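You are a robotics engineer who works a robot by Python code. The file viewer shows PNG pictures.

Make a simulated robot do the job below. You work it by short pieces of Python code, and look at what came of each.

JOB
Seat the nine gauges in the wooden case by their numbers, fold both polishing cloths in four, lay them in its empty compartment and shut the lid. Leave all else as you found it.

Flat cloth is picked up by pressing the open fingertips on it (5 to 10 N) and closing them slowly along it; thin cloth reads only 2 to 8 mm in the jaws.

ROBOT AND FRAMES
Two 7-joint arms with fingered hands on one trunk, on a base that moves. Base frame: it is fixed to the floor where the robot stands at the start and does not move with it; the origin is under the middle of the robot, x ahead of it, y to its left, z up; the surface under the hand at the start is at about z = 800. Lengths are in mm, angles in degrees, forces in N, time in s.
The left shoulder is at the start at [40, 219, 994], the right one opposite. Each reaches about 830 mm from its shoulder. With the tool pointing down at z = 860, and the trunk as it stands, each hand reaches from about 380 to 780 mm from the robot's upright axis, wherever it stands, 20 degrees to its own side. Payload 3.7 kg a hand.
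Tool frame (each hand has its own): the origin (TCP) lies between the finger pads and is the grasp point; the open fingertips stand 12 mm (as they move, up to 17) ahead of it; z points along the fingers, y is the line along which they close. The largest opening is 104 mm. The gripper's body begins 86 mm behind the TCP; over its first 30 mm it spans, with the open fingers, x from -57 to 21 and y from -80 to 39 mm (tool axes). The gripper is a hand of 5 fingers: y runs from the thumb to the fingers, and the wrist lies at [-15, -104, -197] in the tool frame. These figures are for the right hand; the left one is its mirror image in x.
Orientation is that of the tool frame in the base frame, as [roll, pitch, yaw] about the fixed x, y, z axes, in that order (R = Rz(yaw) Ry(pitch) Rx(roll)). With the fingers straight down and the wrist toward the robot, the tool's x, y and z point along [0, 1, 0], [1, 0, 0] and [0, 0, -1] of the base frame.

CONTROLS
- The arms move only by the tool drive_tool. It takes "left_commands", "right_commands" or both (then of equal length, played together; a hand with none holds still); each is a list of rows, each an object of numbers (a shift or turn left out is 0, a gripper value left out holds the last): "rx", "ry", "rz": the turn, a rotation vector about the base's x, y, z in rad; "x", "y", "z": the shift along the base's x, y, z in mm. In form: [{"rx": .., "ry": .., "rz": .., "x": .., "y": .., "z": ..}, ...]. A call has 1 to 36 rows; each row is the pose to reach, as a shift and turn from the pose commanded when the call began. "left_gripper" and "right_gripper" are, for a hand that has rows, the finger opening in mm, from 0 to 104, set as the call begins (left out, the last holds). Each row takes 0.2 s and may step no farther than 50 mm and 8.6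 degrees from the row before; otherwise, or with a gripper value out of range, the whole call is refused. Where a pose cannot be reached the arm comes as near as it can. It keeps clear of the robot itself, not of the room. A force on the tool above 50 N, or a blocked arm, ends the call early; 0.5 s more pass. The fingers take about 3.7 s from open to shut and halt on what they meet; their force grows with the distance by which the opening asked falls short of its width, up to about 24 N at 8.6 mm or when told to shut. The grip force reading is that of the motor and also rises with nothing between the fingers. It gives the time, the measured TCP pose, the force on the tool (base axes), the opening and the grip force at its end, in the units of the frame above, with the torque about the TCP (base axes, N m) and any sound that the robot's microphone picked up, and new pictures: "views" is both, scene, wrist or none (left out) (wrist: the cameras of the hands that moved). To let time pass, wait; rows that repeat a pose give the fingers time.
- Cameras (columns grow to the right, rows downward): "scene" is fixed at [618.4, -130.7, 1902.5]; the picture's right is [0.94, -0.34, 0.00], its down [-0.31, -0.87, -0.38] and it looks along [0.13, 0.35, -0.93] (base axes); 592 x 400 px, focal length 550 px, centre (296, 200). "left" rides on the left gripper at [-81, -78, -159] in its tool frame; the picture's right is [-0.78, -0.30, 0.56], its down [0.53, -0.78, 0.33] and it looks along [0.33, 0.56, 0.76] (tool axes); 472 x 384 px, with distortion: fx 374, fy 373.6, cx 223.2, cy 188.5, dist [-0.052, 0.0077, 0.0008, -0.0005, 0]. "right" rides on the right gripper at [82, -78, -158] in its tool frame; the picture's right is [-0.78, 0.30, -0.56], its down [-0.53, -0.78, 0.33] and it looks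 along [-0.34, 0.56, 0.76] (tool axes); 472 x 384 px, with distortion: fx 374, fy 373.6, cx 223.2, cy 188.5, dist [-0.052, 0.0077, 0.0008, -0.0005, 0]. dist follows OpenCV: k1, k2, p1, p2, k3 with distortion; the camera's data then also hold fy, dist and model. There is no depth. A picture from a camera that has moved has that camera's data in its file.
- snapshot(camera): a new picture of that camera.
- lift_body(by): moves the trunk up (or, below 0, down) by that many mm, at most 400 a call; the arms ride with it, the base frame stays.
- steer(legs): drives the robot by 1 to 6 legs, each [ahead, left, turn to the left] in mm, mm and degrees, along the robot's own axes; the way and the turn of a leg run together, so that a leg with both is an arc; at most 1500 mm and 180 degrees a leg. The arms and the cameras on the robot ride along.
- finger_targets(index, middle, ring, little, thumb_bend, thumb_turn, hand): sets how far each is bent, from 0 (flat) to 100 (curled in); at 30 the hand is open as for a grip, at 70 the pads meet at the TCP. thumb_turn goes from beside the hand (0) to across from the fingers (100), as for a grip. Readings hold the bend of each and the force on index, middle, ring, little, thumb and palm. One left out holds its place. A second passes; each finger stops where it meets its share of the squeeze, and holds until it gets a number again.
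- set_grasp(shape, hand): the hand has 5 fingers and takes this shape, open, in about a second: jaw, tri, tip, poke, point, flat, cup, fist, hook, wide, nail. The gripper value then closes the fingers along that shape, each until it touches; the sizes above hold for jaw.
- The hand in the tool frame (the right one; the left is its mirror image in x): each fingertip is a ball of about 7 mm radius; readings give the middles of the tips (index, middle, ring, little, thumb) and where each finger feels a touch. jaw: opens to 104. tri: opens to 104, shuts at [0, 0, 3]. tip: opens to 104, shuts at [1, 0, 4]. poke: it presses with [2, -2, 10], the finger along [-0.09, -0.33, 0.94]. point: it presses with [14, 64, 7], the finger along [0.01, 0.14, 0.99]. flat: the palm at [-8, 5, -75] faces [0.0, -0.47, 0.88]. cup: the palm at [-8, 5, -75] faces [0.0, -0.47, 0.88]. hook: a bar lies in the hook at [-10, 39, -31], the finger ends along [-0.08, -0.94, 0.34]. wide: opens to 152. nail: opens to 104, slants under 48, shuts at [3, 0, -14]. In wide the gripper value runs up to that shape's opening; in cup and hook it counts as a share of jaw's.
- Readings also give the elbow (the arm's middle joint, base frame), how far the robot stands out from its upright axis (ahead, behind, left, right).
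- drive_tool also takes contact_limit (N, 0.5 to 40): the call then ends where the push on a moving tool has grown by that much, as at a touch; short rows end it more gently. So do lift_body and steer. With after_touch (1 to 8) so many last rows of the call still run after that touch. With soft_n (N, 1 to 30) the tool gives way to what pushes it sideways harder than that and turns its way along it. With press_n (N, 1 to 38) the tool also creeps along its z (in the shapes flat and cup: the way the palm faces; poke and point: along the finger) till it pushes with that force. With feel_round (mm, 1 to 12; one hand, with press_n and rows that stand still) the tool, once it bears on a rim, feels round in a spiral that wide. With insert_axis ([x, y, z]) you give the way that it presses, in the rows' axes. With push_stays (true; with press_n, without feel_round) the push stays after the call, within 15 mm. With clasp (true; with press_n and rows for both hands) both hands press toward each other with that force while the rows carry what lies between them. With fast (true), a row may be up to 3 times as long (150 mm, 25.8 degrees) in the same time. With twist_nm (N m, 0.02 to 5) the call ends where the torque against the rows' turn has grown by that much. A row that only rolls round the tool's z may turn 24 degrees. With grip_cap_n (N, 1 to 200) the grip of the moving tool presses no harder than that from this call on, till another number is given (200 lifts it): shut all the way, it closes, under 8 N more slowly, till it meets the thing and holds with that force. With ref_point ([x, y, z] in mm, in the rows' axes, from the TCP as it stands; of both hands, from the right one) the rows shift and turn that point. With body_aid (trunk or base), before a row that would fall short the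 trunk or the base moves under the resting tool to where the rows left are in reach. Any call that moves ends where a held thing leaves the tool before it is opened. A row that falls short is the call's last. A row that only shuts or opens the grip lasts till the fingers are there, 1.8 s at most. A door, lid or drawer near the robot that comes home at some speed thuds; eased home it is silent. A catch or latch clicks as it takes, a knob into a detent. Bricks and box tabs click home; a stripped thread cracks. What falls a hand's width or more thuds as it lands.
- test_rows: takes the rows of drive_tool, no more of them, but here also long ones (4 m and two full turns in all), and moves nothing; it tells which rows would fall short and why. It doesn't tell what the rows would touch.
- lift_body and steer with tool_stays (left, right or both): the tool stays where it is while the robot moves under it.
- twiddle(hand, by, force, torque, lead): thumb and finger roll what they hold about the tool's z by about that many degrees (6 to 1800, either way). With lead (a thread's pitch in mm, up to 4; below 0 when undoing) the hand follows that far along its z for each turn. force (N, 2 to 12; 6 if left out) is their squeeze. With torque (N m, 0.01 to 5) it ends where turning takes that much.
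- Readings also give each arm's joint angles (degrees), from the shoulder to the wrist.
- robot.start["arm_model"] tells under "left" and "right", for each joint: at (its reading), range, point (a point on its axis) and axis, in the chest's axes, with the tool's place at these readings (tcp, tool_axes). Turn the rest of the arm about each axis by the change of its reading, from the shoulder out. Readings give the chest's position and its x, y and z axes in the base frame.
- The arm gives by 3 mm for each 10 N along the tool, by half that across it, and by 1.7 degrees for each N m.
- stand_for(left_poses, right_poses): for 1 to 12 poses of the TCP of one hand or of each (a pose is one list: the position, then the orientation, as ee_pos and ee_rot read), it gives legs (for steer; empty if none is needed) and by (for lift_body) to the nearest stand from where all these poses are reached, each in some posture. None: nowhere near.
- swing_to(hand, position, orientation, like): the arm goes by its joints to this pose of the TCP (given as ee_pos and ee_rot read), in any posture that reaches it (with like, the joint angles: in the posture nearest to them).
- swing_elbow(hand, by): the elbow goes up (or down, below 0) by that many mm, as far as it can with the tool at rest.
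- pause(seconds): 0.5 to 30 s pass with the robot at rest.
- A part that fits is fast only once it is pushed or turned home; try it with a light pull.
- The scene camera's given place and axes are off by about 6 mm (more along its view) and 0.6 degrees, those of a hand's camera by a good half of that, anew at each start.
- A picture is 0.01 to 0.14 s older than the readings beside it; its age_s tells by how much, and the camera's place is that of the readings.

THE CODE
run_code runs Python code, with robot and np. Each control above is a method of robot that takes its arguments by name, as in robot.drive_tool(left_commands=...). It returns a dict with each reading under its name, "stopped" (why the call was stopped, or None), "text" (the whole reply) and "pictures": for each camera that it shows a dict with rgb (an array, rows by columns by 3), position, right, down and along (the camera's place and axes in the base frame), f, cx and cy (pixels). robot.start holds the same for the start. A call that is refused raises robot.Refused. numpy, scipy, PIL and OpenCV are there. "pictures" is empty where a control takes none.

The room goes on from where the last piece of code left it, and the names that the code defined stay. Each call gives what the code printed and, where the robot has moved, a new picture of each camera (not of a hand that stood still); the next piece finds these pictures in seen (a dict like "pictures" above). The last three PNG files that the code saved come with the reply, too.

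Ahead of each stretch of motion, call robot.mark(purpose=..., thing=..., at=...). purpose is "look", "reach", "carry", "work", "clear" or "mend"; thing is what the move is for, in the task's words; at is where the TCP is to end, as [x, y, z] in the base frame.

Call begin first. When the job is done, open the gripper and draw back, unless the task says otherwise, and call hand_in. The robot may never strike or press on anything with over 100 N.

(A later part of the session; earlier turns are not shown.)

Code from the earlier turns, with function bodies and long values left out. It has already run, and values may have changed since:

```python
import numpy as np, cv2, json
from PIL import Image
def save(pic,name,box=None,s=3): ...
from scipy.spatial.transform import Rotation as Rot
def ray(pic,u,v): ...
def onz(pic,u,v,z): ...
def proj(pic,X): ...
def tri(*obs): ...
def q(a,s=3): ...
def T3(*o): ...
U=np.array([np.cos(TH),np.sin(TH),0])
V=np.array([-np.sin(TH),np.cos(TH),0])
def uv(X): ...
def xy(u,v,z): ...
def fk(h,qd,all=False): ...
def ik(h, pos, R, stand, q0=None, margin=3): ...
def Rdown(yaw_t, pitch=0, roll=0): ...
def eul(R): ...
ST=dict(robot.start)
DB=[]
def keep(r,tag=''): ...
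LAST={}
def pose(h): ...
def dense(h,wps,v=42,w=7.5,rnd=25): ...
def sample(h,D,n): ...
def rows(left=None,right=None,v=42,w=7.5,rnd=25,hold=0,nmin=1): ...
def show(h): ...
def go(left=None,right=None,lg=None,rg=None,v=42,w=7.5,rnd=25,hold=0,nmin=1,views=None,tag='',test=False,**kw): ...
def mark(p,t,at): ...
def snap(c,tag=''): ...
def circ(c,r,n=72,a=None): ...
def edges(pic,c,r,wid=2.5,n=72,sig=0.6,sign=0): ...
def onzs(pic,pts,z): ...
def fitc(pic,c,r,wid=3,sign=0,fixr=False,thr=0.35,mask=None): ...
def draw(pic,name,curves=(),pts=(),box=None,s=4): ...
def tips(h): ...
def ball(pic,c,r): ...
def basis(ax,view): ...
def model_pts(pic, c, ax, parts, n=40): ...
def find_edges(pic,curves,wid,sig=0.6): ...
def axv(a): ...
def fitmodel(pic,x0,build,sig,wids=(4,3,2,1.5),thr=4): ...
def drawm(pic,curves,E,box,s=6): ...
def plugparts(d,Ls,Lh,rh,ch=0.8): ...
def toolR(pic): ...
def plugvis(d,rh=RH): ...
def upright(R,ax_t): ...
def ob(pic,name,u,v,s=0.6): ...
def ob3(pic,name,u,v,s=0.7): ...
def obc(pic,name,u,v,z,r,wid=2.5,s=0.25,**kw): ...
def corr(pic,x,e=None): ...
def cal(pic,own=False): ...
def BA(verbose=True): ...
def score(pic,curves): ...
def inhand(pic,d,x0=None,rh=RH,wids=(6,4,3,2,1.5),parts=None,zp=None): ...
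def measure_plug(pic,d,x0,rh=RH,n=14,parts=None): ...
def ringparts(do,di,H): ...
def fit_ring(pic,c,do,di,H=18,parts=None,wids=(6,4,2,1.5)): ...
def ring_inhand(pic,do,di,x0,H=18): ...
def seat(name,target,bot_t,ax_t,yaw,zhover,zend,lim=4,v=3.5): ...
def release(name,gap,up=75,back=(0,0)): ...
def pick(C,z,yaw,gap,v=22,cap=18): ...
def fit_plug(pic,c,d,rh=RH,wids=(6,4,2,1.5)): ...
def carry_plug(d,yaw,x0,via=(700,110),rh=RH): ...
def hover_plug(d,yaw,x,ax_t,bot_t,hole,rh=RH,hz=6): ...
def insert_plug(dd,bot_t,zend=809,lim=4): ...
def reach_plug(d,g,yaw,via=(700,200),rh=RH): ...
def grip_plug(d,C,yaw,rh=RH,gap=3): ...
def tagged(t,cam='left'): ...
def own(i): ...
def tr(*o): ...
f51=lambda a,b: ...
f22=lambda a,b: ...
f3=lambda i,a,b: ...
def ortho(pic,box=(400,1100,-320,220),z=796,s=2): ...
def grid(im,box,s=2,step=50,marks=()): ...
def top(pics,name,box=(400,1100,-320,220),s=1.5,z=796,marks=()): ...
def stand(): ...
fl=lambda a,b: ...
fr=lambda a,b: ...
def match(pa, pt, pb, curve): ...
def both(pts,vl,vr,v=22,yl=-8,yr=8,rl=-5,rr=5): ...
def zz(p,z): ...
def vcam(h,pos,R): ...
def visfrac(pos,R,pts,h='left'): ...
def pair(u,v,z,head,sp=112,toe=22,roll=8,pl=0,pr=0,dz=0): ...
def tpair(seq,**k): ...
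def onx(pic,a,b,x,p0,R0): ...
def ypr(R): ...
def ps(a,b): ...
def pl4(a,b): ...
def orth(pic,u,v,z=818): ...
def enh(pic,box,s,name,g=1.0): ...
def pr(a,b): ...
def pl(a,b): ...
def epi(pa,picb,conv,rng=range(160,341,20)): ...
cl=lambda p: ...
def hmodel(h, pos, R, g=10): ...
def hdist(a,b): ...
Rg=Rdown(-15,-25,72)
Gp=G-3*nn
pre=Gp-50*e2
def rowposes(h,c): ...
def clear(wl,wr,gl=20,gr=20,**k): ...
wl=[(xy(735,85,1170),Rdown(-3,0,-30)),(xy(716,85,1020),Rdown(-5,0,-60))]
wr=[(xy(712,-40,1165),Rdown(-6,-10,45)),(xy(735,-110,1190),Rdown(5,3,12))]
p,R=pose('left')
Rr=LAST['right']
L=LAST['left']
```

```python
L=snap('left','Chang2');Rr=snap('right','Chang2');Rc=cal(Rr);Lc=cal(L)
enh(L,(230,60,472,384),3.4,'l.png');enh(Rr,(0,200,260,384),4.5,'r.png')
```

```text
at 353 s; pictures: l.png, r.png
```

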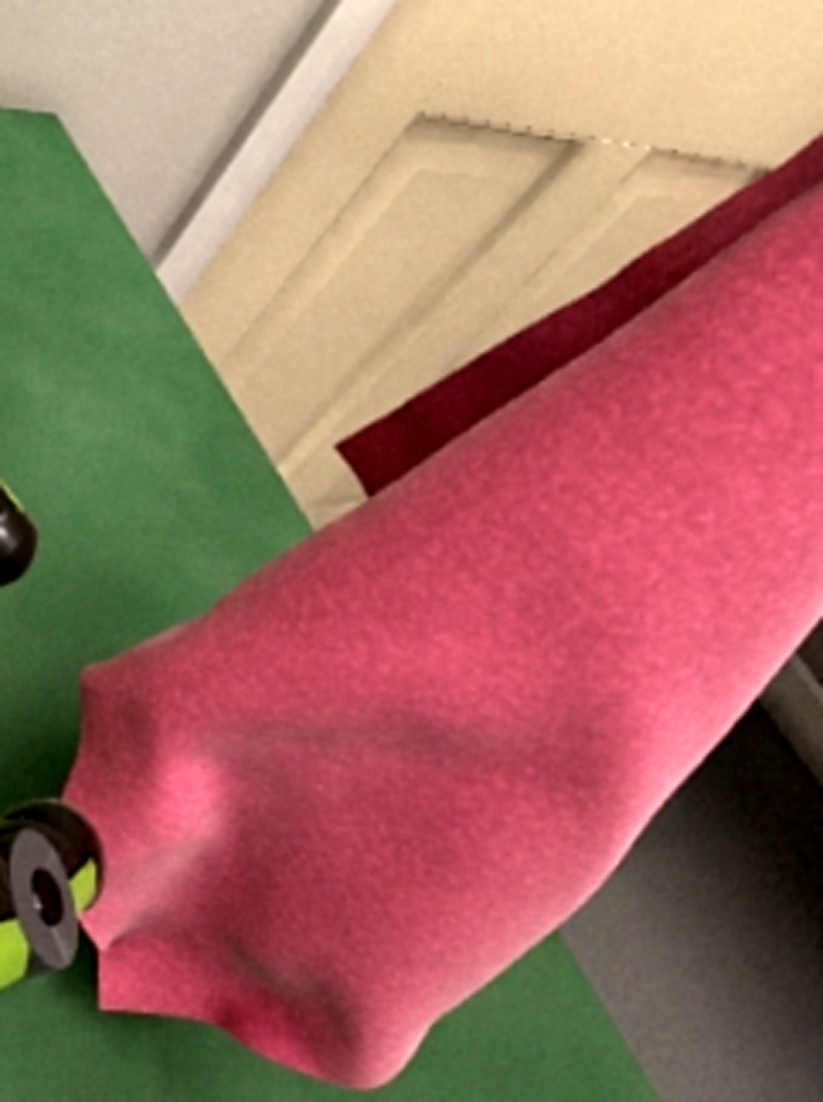

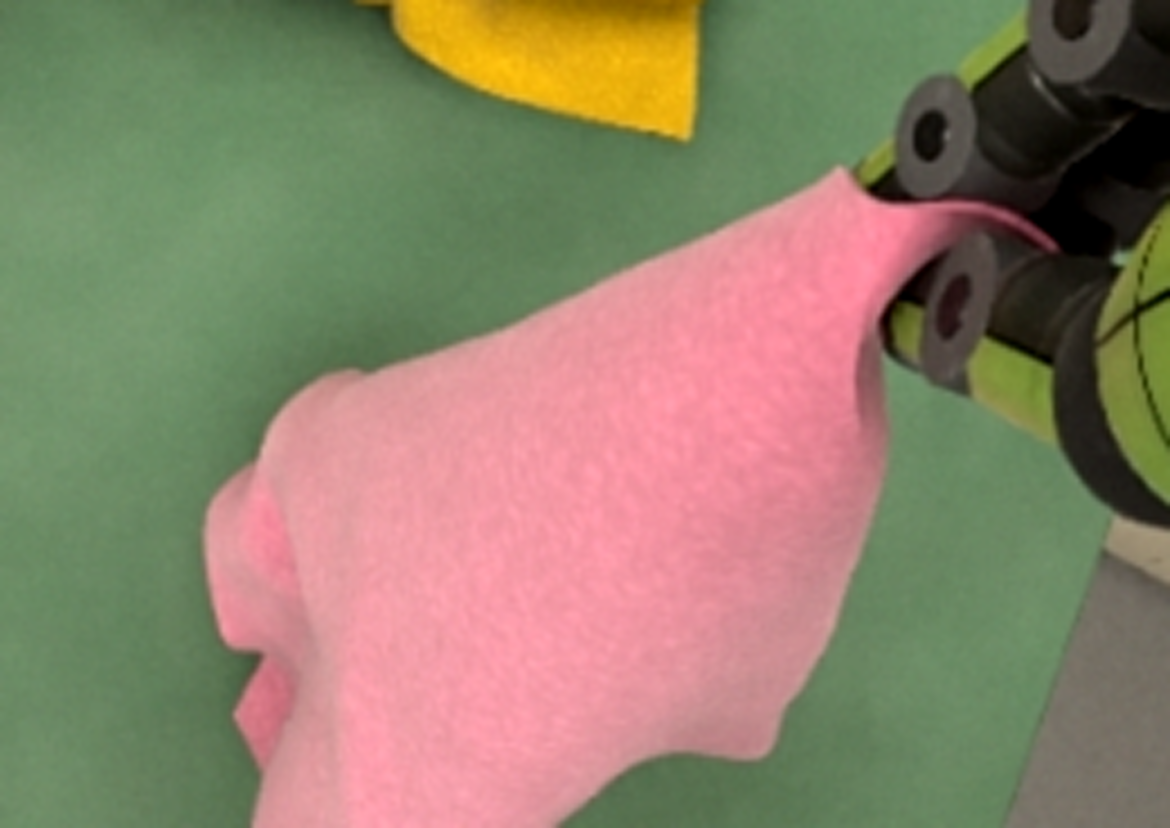

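```python
P=np.mean(np.array(tips('right'))[[0,1,4]],0);print(uv(P),uv(Lc['position']),uv(Rc['position']))
def pr(a,b): return (Rc,q(a,4.5),200+q(b,4.5))
def pl(a,b): return (Lc,230+q(a,3.4),60+q(b,3.4))
cr=lambda p:(p-[0,200]+.5)*4.5
for n,a in [('corner',(335,445)),('edge top',(822,135)),('low kink',(85,668)),('low corner',(100,1008)),('lobe',(375,1088))]:
    o,d=ray(*pl(*a));print(n)
    for t in range(300,521,25):
        X=o+d*t;print('   ',uv(X).round(0),round(np.linalg.norm(X-P)),cr(proj(Rc,X)[0]).round(0))
ims=[cv2.resize(DB[i]['rgb'],(472,384)) for i in (96,98,99,100,102,104)]
Image.fromarray(np.vstack([np.hstack(ims[:3]),np.hstack(ims[3:])])).save('m.png')
```

```text
[ 735.  -108.1 1187.3] [ 650.9  183.2 1170.4] [ 641.7  -67.5 1359.7]
corner
    [ 765.  -41. 1007.] 195 [424. 272.]
    [775. -60. 993.] 204 [516. 299.]
    [784. -78. 980.] 215 [598. 324.]
    [794. -97. 966.] 229 [674. 346.]
    [ 804. -116.  953.] 245 [742. 366.]
    [ 813. -134.  939.] 262 [805. 385.]
    [ 823. -153.  925.] 280 [863. 401.]
    [ 832. -172.  912.] 299 [917. 417.]
    [ 842. -190.  898.] 319 [966. 431.]
edge top
    [ 759.  -90. 1109.] 83 [753. 251.]
    [ 768. -113. 1104.] 89 [885. 285.]
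    [ 777. -136. 1099.] 101 [1006.  316.]
    [ 786. -158. 1094.] 117 [1118.  345.]
    [ 795. -181. 1089.] 136 [1220.  371.]
    [ 804. -204. 1084.] 157 [1315.  395.]
    [ 813. -227. 1079.] 178 [1403.  417.]
    [ 822. -249. 1074.] 201 [1485.  437.]
    [ 831. -272. 1069.] 224 [1560.  456.]
low kink
    [749.   6. 949.] 265 [170. 311.]
    [757.  -8. 930.] 277 [245. 337.]
    [765. -23. 912.] 290 [314. 361.]
    [773. -38. 893.] 305 [376. 382.]
    [781. -53. 875.] 321 [433. 401.]
    [789. -67. 856.] 338 [485. 419.]
    [798. -82. 838.] 356 [532. 435.]
    [806. -97. 819.] 375 [576. 450.]
    [ 814. -112.  801.] 394 [617. 463.]
low corner
    [682.  20. 920.] 301 [-80. 571.]
    [685.   7. 900.] 314 [ -8. 606.]
    [688.  -7. 879.] 328 [ 57. 637.]
    [690. -20. 858.] 344 [116. 666.]
    [693. -34. 837.] 360 [171. 692.]
    [696. -48. 816.] 378 [220. 715.]
    [698. -61. 795.] 396 [266. 737.]
    [701. -75. 775.] 415 [308. 757.]
    [703. -88. 754.] 435 [347. 775.]
lobe
    [646. -17. 947.] 272 [-55. 808.]
    [646. -33. 928.] 284 [ 27. 854.]
    [645. -50. 910.] 298 [101. 896.]
    [645. -67. 891.] 312 [169. 934.]
    [645. -83. 872.] 329 [232. 969.]
    [ 644. -100.  854.] 346 [ 289. 1001.]
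    [ 644. -117.  835.] 364 [ 342. 1030.]
    [ 643. -133.  816.] 383 [ 392. 1057.]
    [ 643. -150.  798.] 402 [ 438. 1082.]
at 353 s; pictures: m.png
```

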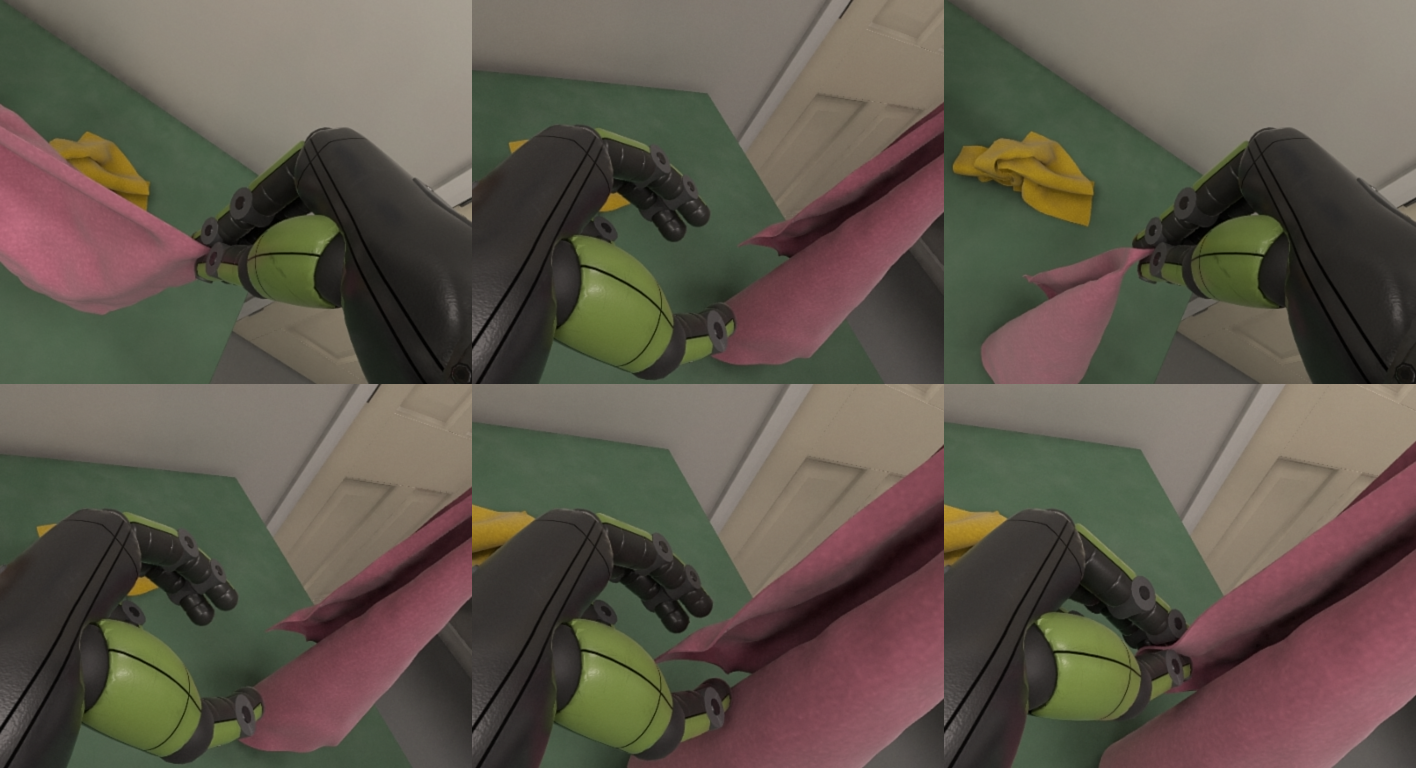

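```python
qr=ST['right_joint angles'];ql=ST['left_joint angles']
for P_ in [(640,-10,1205),(600,20,1205),(680,0,1205)]:
  for yaw in (45,60,75,90):
    out=[]
    for pitch,roll in [(0,15),(0,30),(0,45),(-15,30),(15,30)]:
        x,e1_,e2_=ik('right',xy(*P_),Rdown(yaw,pitch,roll),stand(),qr);out.append((pitch,roll,int(x[5]),int(x[6]),round(e1_),round(e2_)))
    print(P_,yaw,out)
```

```text
(640, -10, 1205) 45 [(0, 15, 93, -168, 0, 0), (0, 30, 90, -167, 0, 0), (0, 45, 88, -161, 0, 0), (-15, 30, 111, -168, 0, 0), (15, 30, 73, -168, 0, 0)]
(640, -10, 1205) 60 [(0, 15, 111, -168, 23, 4), (0, 30, 111, -168, 12, 2), (0, 45, 111, -168, 2, 0), (-15, 30, 111, -168, 29, 5), (15, 30, 111, -168, 5, 1)]
(640, -10, 1205) 75 [(0, 15, 111, -168, 57, 9), (0, 30, 111, -168, 47, 8), (0, 45, 111, -168, 36, 6), (-15, 30, 111, -168, 62, 10), (15, 30, 111, -168, 38, 6)]
(640, -10, 1205) 90 [(0, 15, 111, -168, 92, 15), (0, 30, 111, -168, 81, 13), (0, 45, 111, -168, 70, 11), (-15, 30, 111, -168, 96, 16), (15, 30, 111, -168, 70, 11)]
(600, 20, 1205) 45 [(0, 15, 86, -163, 0, 0), (0, 30, 84, -159, 0, 0), (0, 45, 81, -154, 0, 0), (-15, 30, 102, -158, 0, 0), (15, 30, 68, -160, 0, 0)]
(600, 20, 1205) 60 [(0, 15, 109, -168, 0, 0), (0, 30, 99, -168, 0, 0), (0, 45, 95, -167, 0, 0), (-15, 30, 111, -168, 7, 1), (15, 30, 86, -168, 0, 0)]
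(600, 20, 1205) 75 [(0, 15, 111, -168, 33, 5), (0, 30, 111, -168, 22, 4), (0, 45, 111, -168, 11, 2), (-15, 30, 111, -168, 39, 6), (15, 30, 111, -168, 13, 2)]
(600, 20, 1205) 90 [(0, 15, 111, -168, 67, 11), (0, 30, 111, -168, 56, 9), (0, 45, 111, -168, 45, 7), (-15, 30, 111, -168, 72, 12), (15, 30, 111, -168, 45, 7)]
(680, 0, 1205) 45 [(0, 15, 107, -168, 9, 1), (0, 30, 107, -168, 0, 0), (0, 45, 94, -168, 0, 0), (-15, 30, 111, -168, 20, 3), (15, 30, 82, -168, 0, 0)]
(680, 0, 1205) 60 [(0, 15, 111, -168, 44, 7), (0, 30, 111, -168, 34, 5), (0, 45, 111, -168, 24, 3), (-15, 30, 111, -168, 49, 7), (15, 30, 107, -168, 26, 4)]
(680, 0, 1205) 75 [(0, 15, 111, -168, 78, 13), (0, 30, 111, -168, 68, 11), (0, 45, 111, -168, 58, 9), (-15, 30, 111, -168, 82, 13), (15, 30, 111, -168, 60, 10)]
(680, 0, 1205) 90 [(0, 15, 111, -168, 113, 19), (0, 30, 111, -168, 102, 17), (0, 45, 111, -168, 92, 15), (-15, 30, 111, -168, 116, 19), (15, 30, 111, -168, 92, 15)]
at 353 s; pictures: none, as the robot has not moved
```

```python
wr=[(xy(608,5,1210),Rdown(56,8,28))];wl=[(xy(745,115,985),Rdown(-45,0,-60))]
clear(wl,wr,32,0,v=18,w=4.5);go(left=wl,right=wr,v=18,w=4.5,test=True)
r=go(left=wl,right=wr,v=18,w=4.5,hold=3,views='both',tag='Cturn')
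save(LAST['left'],'l0.png',None,2)
```

```text
hand gap min (np.float64(225.2), 0, 0) rows 14
every row is in reach
left fingertips at the last pose, as now bent (base frame): [[746.0, -152.0, 991.0], [754.0, -148.0, 975.0], [793.0, -94.0, 991.0], [803.0, -88.0, 985.0], [730.0, -107.0, 983.0]]
right fingertips at the last pose, as now bent (base frame): [[572.0, -178.0, 1212.0], [583.0, -191.0, 1203.0], [602.0, -236.0, 1255.0], [609.0, -247.0, 1254.0], [574.0, -188.0, 1207.0]]
t 357.5 rows 17 stopped: None {}
left uv [744.4 115.  985. ] rot [179.4  60.2  26.2] F [ 0.5  1.9 -1.6] gap 34.6 gF 0.1 ff [0.0, 0.0, 0.0, 0.0, 0.0, 0.1] q [ 95.  59. -83.  84. 148. -64.   7.]
right uv [ 607.5    4.7 1209.9] rot [170.8 -28.  132. ] F [ 1.2 -0.8 -0.6] gap 0.0 gF 20.0 ff [0.0, 0.1, 0.1, 0.0, 0.0, 0.0] q [ 122.   18.  -67.   63.  -42.   87. -172.]
at 358 s; pictures: scene, right, left, l0.png
```

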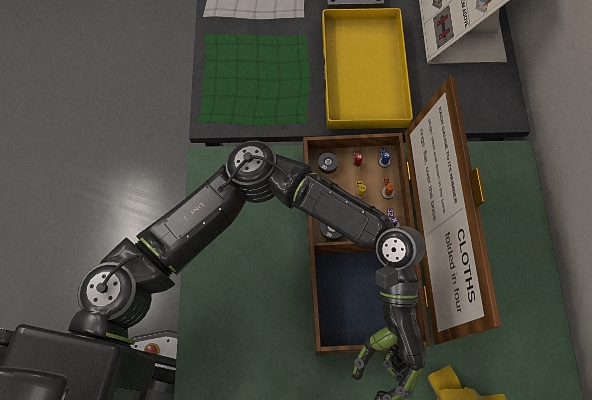

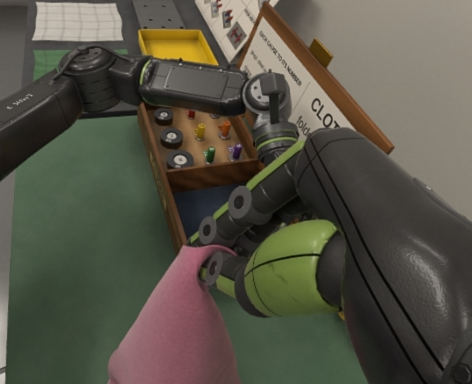

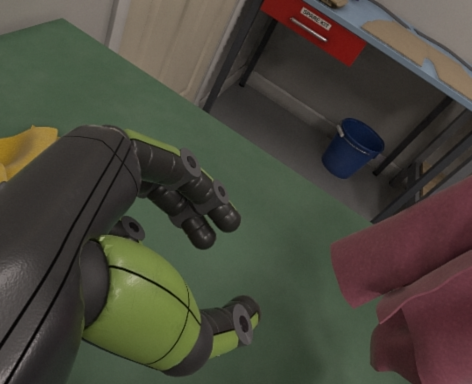

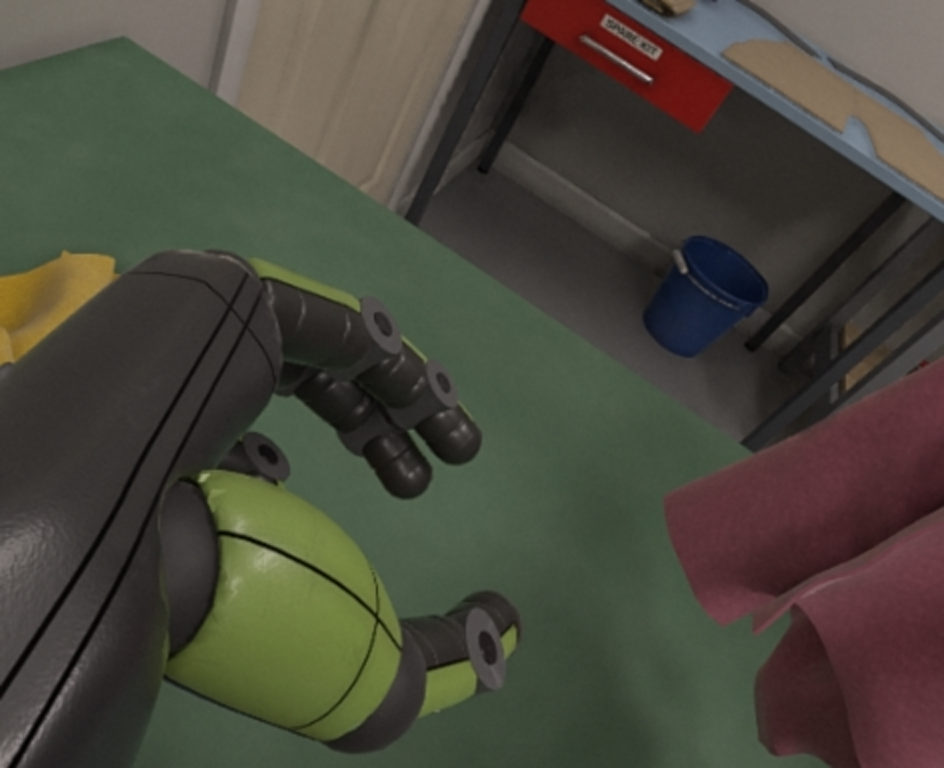

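```python
L=snap('left','Cturn2');Rr=snap('right','Cturn2');S=snap('scene','Cturn2');Rc=cal(Rr);Lc=cal(L)
enh(L,(200,60,472,384),3.4,'l.png');enh(Rr,(0,180,260,384),4.5,'r.png')
```

```text
at 360 s; pictures: l.png, r.png
```

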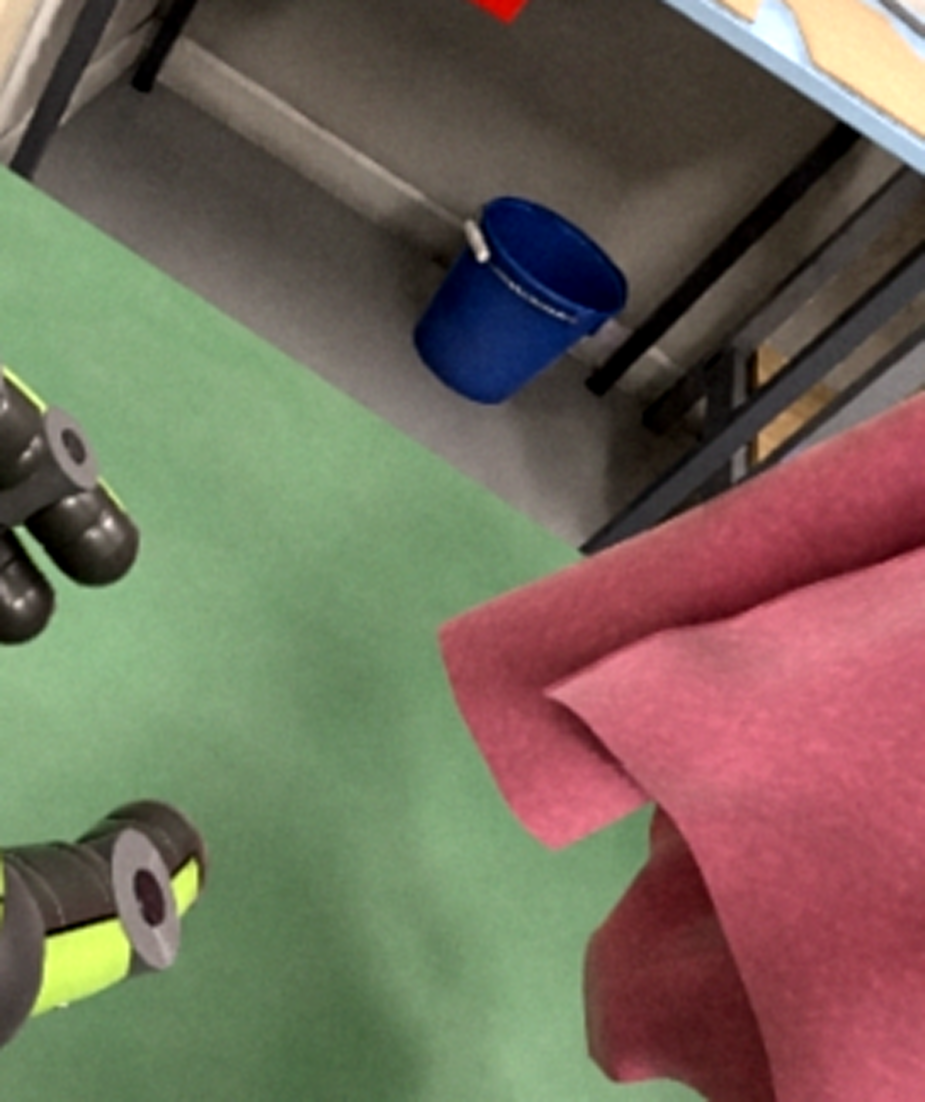

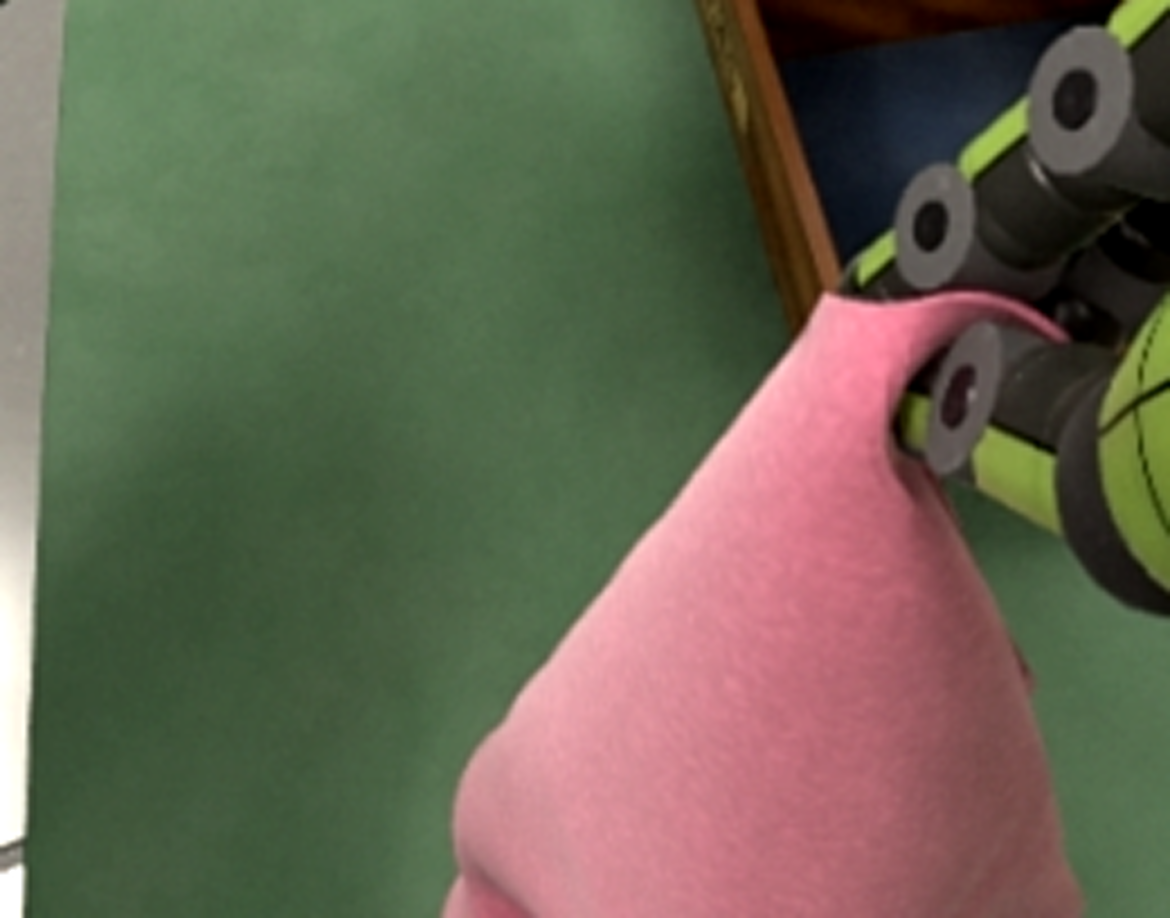

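```python
keep(robot.pause(seconds=3))
ims=[]
for i in range(6):
    L=snap('left','Cturn3');ims.append(cv2.resize(L['rgb'][160:384,290:472],None,fx=2,fy=2,interpolation=cv2.INTER_CUBIC));print(ST['time'])
Image.fromarray(np.vstack([np.hstack(ims[:3]),np.hstack(ims[3:])])).save('m.png')
```

```text
366.4
366.4
366.4
366.4
366.4
366.4
at 366 s; pictures: scene, m.png
```

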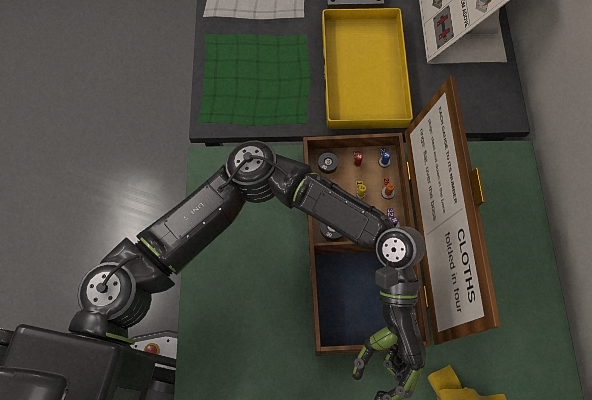

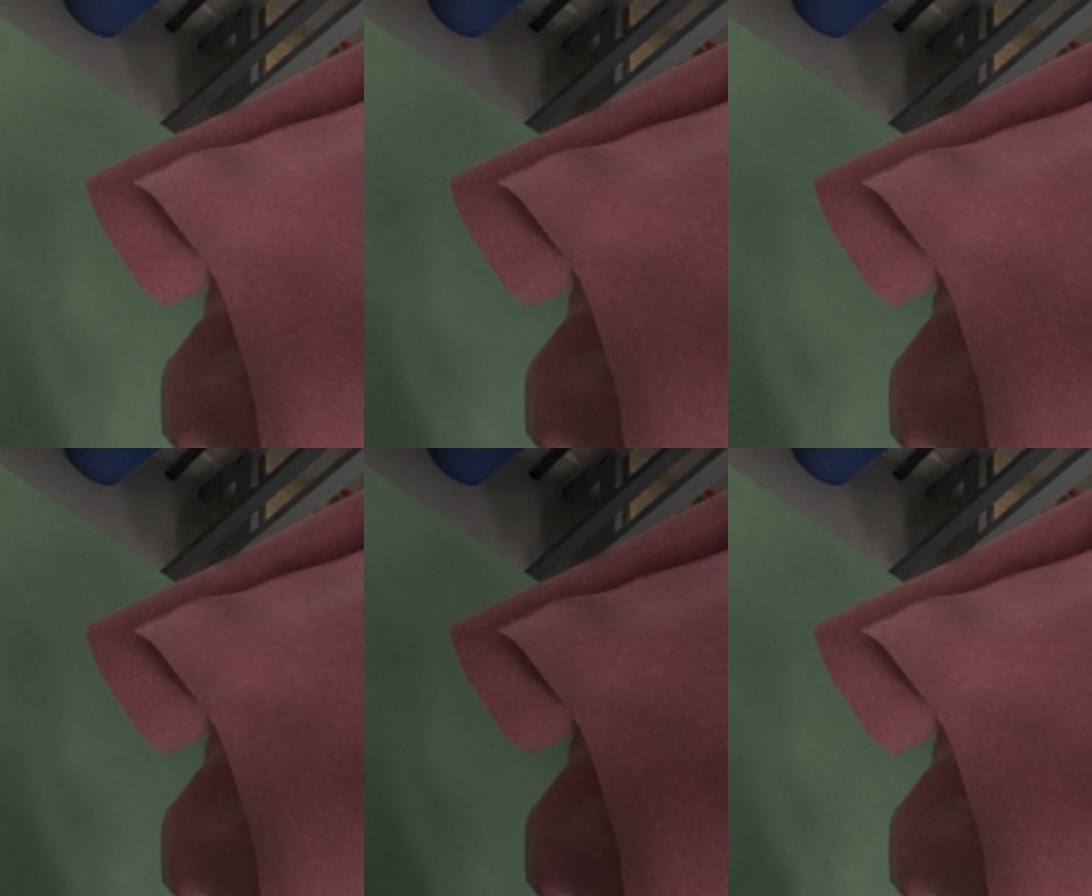

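```python
L=LAST['left'];Lc=cal(L);L1=Lc;Rr=snap('right','Cturn3');Rc=cal(Rr)
P=np.mean(np.array(tips('right'))[[0,1,4]],0);print(uv(P),uv(Lc['position']),uv(Rc['position']))
def pl(a,b): return (Lc,290+q(a,2),160+q(b,2))
for n,a in [('D',(134,183)),('e1 40',(205,150)),('e1 top',(362,102)),('e2 30',(195,248)),('e2 b',(255,400)),('B',(87,185))]:
    o,d=ray(*pl(*a));print(n)
    for t in range(260,421,20):
        X=o+d*t;print('   ',uv(X).round(0),round(np.linalg.norm(X-P)),proj(Rc,X)[0].round(0))
enh(L,(310,180,472,384),6,'l.png');save(Rr,'r.png',None,2)
```

```text
[ 605.9    6.1 1207.4] [ 757.8  234.2 1135. ] [ 549.6  -83.5 1378.9]
D
    [673.  41. 983.] 237 [237. 325.]
    [667.  26. 971.] 245 [233. 343.]
    [660.  11. 959.] 254 [230. 361.]
    [654.  -3. 947.] 265 [227. 380.]
    [647. -18. 936.] 276 [223. 399.]
    [641. -33. 924.] 288 [220. 417.]
    [634. -48. 912.] 301 [217. 436.]
    [628. -63. 901.] 315 [213. 455.]
    [621. -78. 889.] 330 [210. 473.]
e1 40
    [ 663.   32. 1002.] 214 [234. 329.]
    [655.  16. 992.] 221 [230. 349.]
    [648.   1. 982.] 229 [226. 369.]
    [641. -15. 972.] 239 [222. 389.]
    [633. -31. 962.] 250 [218. 410.]
    [626. -46. 951.] 262 [214. 431.]
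    [619. -62. 941.] 275 [210. 452.]
    [611. -77. 931.] 289 [206. 474.]
    [604. -93. 921.] 303 [202. 496.]
e1 top
    [ 639.   23. 1041.] 170 [221. 329.]
    [ 630.    6. 1034.] 175 [216. 351.]
    [ 621.  -10. 1027.] 182 [210. 375.]
    [ 612.  -26. 1020.] 191 [204. 399.]
    [ 603.  -43. 1012.] 201 [198. 424.]
    [ 594.  -59. 1005.] 213 [191. 450.]
    [585. -75. 998.] 226 [185. 477.]
    [576. -91. 991.] 240 [178. 505.]
    [ 567. -108.  983.] 254 [171. 533.]
e2 30
    [649.  53. 984.] 232 [213. 319.]
    [641.  39. 972.] 240 [208. 337.]
    [633.  25. 961.] 249 [203. 356.]
    [624.  11. 949.] 259 [197. 374.]
    [616.  -3. 937.] 270 [192. 392.]
    [608. -17. 926.] 283 [187. 411.]
    [599. -31. 914.] 296 [181. 429.]
    [591. -45. 903.] 310 [176. 448.]
    [583. -59. 891.] 324 [170. 466.]
e2 b
    [618.  84. 975.] 245 [178. 302.]
    [607.  72. 963.] 253 [170. 318.]
    [596.  61. 951.] 262 [162. 334.]
    [586.  49. 939.] 273 [154. 350.]
    [575.  38. 926.] 285 [147. 366.]
    [564.  26. 914.] 297 [139. 382.]
    [553.  15. 902.] 310 [131. 398.]
    [542.   3. 890.] 324 [123. 414.]
    [532.  -8. 877.] 339 [116. 430.]
B
    [685.  44. 973.] 250 [243. 323.]
    [679.  30. 961.] 258 [241. 340.]
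    [673.  15. 948.] 268 [238. 358.]
    [668.   0. 936.] 279 [235. 376.]
    [662. -14. 923.] 290 [233. 393.]
    [656. -29. 911.] 303 [230. 411.]
    [651. -43. 899.] 316 [227. 429.]
    [645. -58. 886.] 330 [225. 446.]
    [639. -73. 874.] 345 [222. 464.]
at 366 s; pictures: l.png, r.png
```

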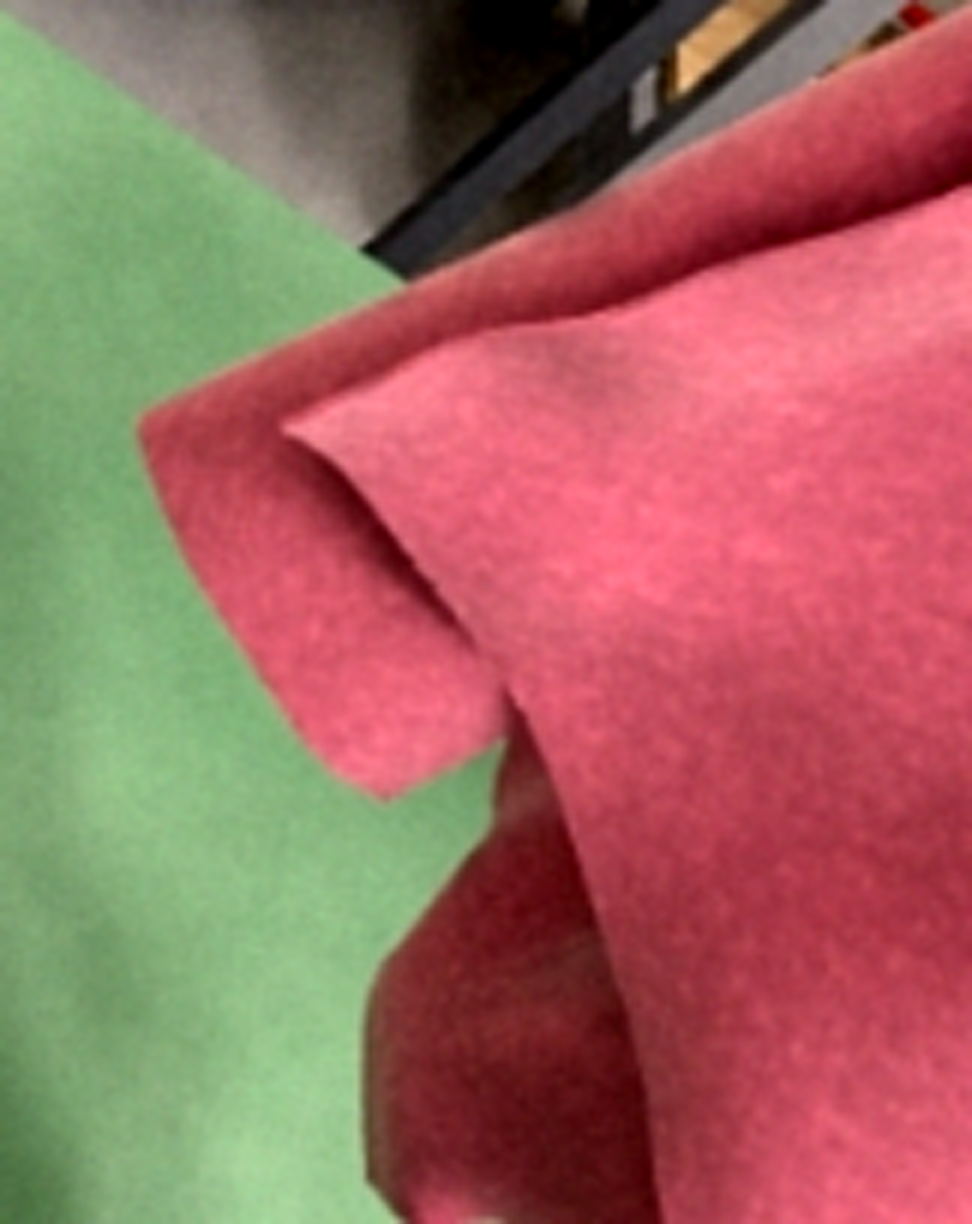

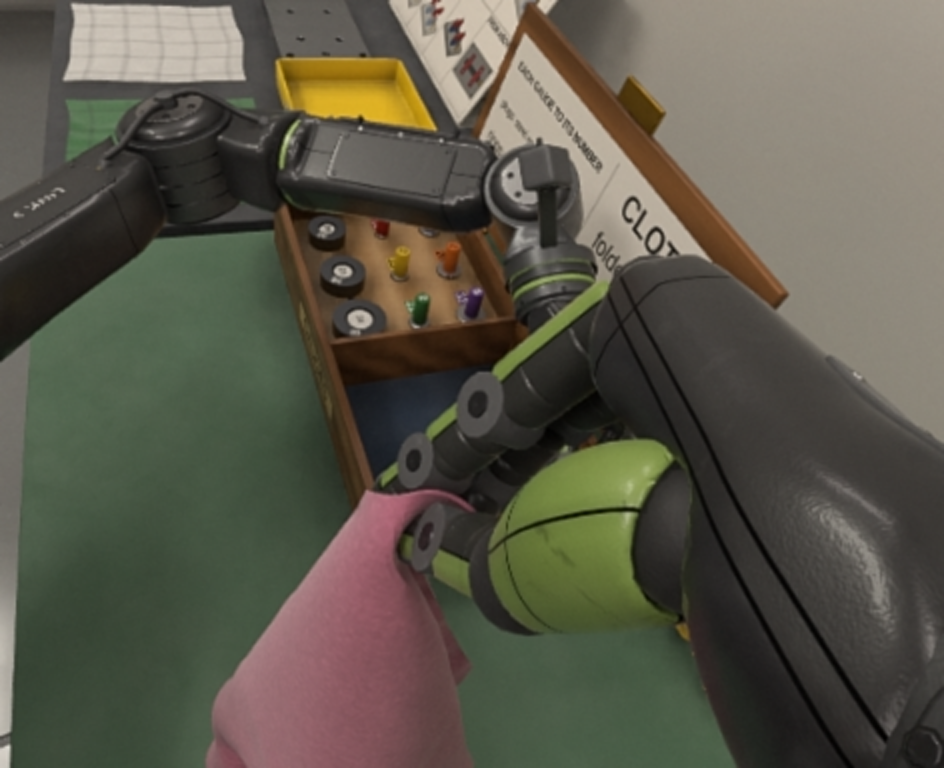

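```python
# case frame (after the small slide): back-right outer rim corner and direction of the long side
CB=np.array([871.5,186.0]);ca=np.radians(1.6)
cu=np.array([np.cos(ca),np.sin(ca)]);cv_=np.array([-np.sin(ca),np.cos(ca)])
def cs(X):
    a=np.stack([X@U,X@V],-1)-CB;return np.stack([a@cu,a@cv_,X[...,2]],-1)
def boxd(P,lo,hi):
    return np.linalg.norm(np.maximum(0,np.maximum(np.array(lo)-P,P-np.array(hi))),axis=-1)
def cased(model,lid=103):
    c,r=model;P=cs(c);out={}
    for n,lo,hi in [('back',(-8,0,795),(0,438,875)),('front',(-208,0,795),(-200,438,875)),('right',(-208,0,795),(0,8,875)),('div',(-208,200,795),(0,205,867)),('gauges',(-200,205,795),(0,438,866))]:
        d=boxd(P,lo,hi)-r;out[n]=(round(float(d.min())),int(d.argmin()))
    a=np.radians(lid);l=np.array([-np.cos(a),0,np.sin(a)]);n_=np.array([np.sin(a),0,np.cos(a)]);Q=P-np.array([4,0,875])
    d=boxd(np.stack([Q@l,Q[:,1],Q@n_],-1),(0,0,0),(215,438,14))-r;out['lid']=(round(float(d.min())),int(d.argmin()))
    out['table']=(round(float((c[:,2]-r).min()-795)),)
    return out
ql=ST['left_joint angles']
for P_ in [(715,5,990),(655,30,975)]:
  for yaw in (-55,-70,-85):
    for pitch,roll in [(0,-60),(0,-45),(-20,-55),(20,-55)]:
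        R=Rdown(yaw,pitch,roll);x,e1_,e2_=ik('left',xy(*P_),R,stand(),ql);print(P_,yaw,pitch,roll,x.round(0),round(e1_),round(e2_),cased(hmodel('left',xy(*P_),R,30))['lid'])
```

```text
(715, 5, 990) -55 0 -60 [ 95.  43. -83.  81. 148. -61.   9.] 0 0 (65, 28)
(715, 5, 990) -55 0 -45 [103.  42. -87.  85. 137. -61.  11.] 0 0 (98, 28)
(715, 5, 990) -55 -20 -55 [104.  34. -91.  71. 144. -77.  22.] 0 0 (65, 28)
(715, 5, 990) -55 20 -55 [ 87.  48. -76.  90. 149. -49.  -9.] 0 0 (81, 28)
(715, 5, 990) -70 0 -60 [ 94.  32. -81.  64. 152. -80.  -2.] 0 0 (25, 28)
(715, 5, 990) -70 0 -45 [100.  34. -84.  70. 143. -77.  -4.] 0 0 (62, 28)
(715, 5, 990) -70 -20 -55 [102.  24. -89.  54. 146. -93.   9.] 0 0 (50, 28)
(715, 5, 990) -70 20 -55 [ 87.  38. -74.  73. 154. -70. -19.] 0 0 (32, 28)
(715, 5, 990) -85 0 -60 [  95.   19.  -81.   43.  153. -101.  -12.] 0 0 (21, 28)
(715, 5, 990) -85 0 -45 [ 99.  23. -83.  53. 146. -94. -17.] 0 0 (49, 28)
(715, 5, 990) -85 -20 -55 [ 102.   10.  -88.   32.  145. -111.   -6.] 0 0 (67, 28)
(715, 5, 990) -85 20 -55 [ 88.  26. -74.  53. 157. -91. -26.] 0 0 (3, 28)
(655, 30, 975) -55 0 -60 [ 94.  53. -84. 100. 147. -54.  12.] 0 0 (120, 28)
(655, 30, 975) -55 0 -45 [103.  52. -87. 102. 134. -56.  18.] 0 0 (152, 28)
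(655, 30, 975) -55 -20 -55 [104.  45. -91.  91. 142. -69.  28.] 0 0 (115, 28)
(655, 30, 975) -55 20 -55 [ 85.  58. -77. 107. 149. -43.  -8.] 0 0 (135, 28)
(655, 30, 975) -70 0 -60 [ 92.  44. -82.  86. 152. -71.   1.] 0 0 (76, 28)
(655, 30, 975) -70 0 -45 [ 99.  45. -84.  91. 142. -69.   2.] 0 0 (112, 28)
(655, 30, 975) -70 -20 -55 [102.  37. -89.  79. 146. -83.  15.] 0 0 (86, 28)
(655, 30, 975) -70 20 -55 [ 84.  49. -74.  93. 155. -61. -17.] 0 0 (86, 28)
(655, 30, 975) -85 0 -60 [ 92.  34. -81.  72. 154. -88.  -7.] 0 0 (48, 28)
(655, 30, 975) -85 0 -45 [ 98.  36. -82.  79. 146. -83. -10.] 0 0 (84, 28)
(655, 30, 975) -85 -20 -55 [101.  27. -88.  67. 147. -96.   4.] 0 0 (81, 28)
(655, 30, 975) -85 20 -55 [ 84.  39. -74.  78. 157. -79. -23.] 0 0 (45, 28)
at 366 s; pictures: none, as the robot has not moved
```

```python
wl=[(xy(716,22,1000),Rdown(-72,0,-52))]
print(cased(hmodel('left',*wl[0],32)));clear(wl,None,32,0,v=22,w=5)
r=go(left=wl,v=22,w=5,views='wrist',tag='Dpre')
L2=cal(LAST['left']);enh(L2,(200,150,472,384),4.2,'l.png')
o,d=ray(L1,290+q(134,2),160+q(183,2))
for t in range(240,361,20): print(uv(o+d*t).round(0),((proj(L2,o+d*t)[0]-[200,150]+.5)*4.2).round(0))
```

```text
{'back': (184, 28), 'front': (180, 18), 'right': (175, 19), 'div': (271, 28), 'gauges': (275, 28), 'lid': (37, 28), 'table': (187,)}
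hand gap min (np.float64(142.9), 29, 5) rows 7
t 368.3 rows 7 stopped: None {}
left uv [ 716.3   21.9 1000. ] rot [-179.7   52.1   -0.4] F [ 0.6  1.7 -1.3] gap 34.6 gF 0.0 ff [0.0, 0.1, 0.1, 0.0, 0.0, 0.0] q [ 94.  33. -74.  65. 142. -85.  -2.]
[680.  56. 994.] [392. 813.]
[673.  41. 983.] [387. 727.]
[667.  26. 971.] [383. 655.]
[660.  11. 959.] [380. 596.]
[654.  -3. 947.] [377. 545.]
[647. -18. 936.] [375. 501.]
[641. -33. 924.] [373. 463.]
at 368 s; pictures: scene, left, l.png
```

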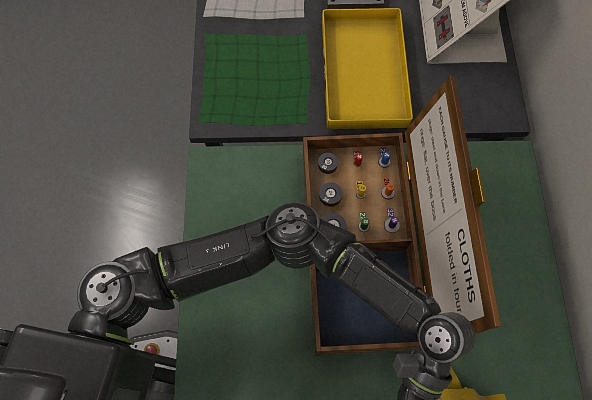

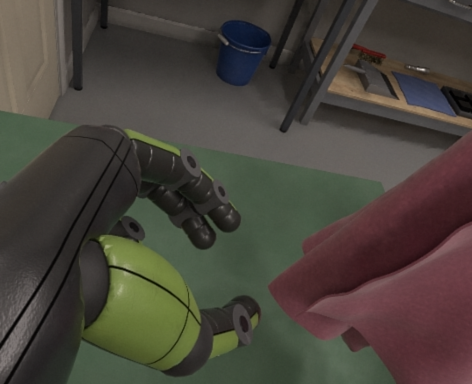

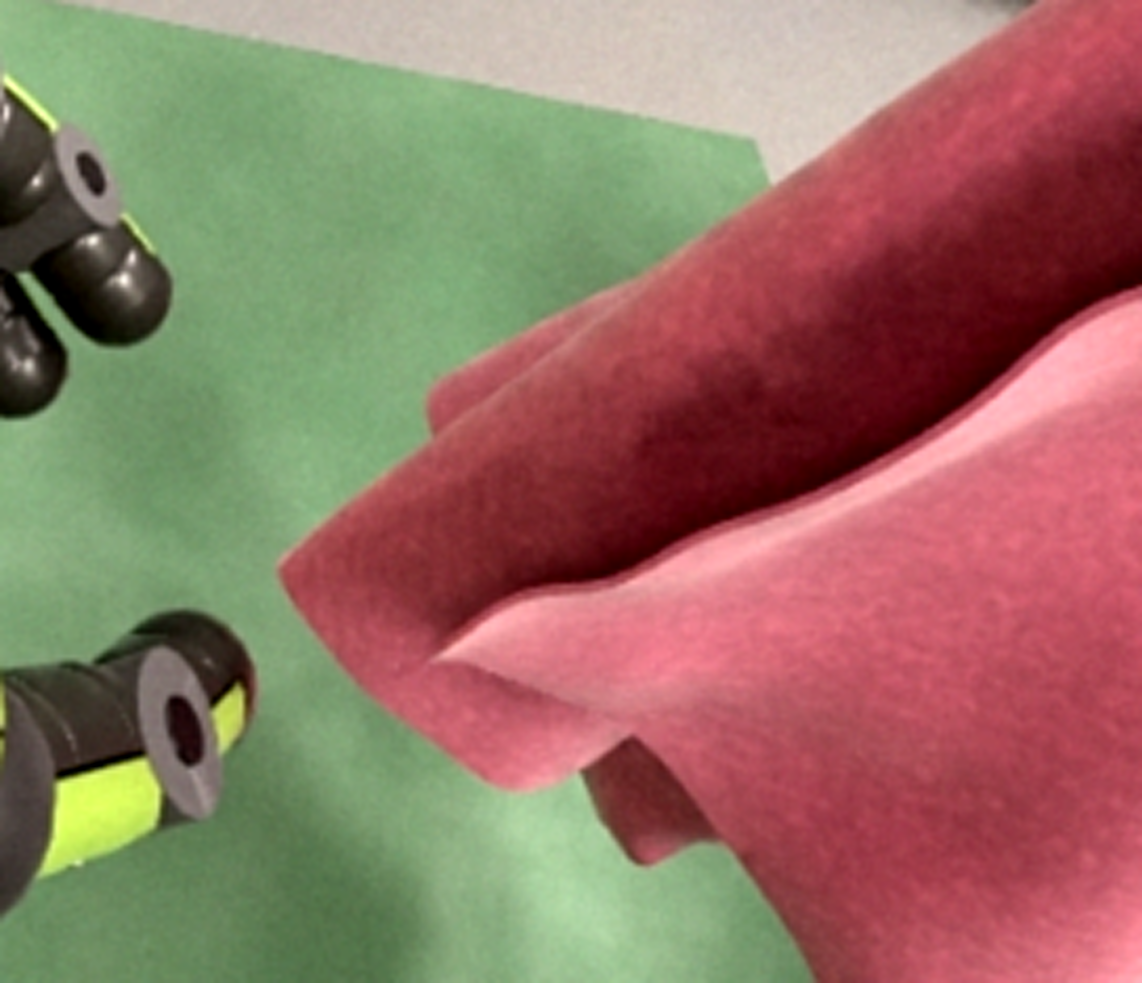

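```python
L2=cal(snap('left','Dpre2'));Rc=cal(snap('right','Dpre2'))
enh(L2,(250,230,400,384),7,'l.png');enh(Rc,(180,260,280,384),7,'r.png')
ims=[cv2.resize(p['rgb'][230:384,250:400],None,fx=3,fy=3,interpolation=cv2.INTER_CUBIC) for p in (tagged('Dpre','left'),seen['left'],L2)]
Image.fromarray(np.hstack(ims)).save('m.png')
```

```text
at 369 s; pictures: l.png, r.png, m.png
```

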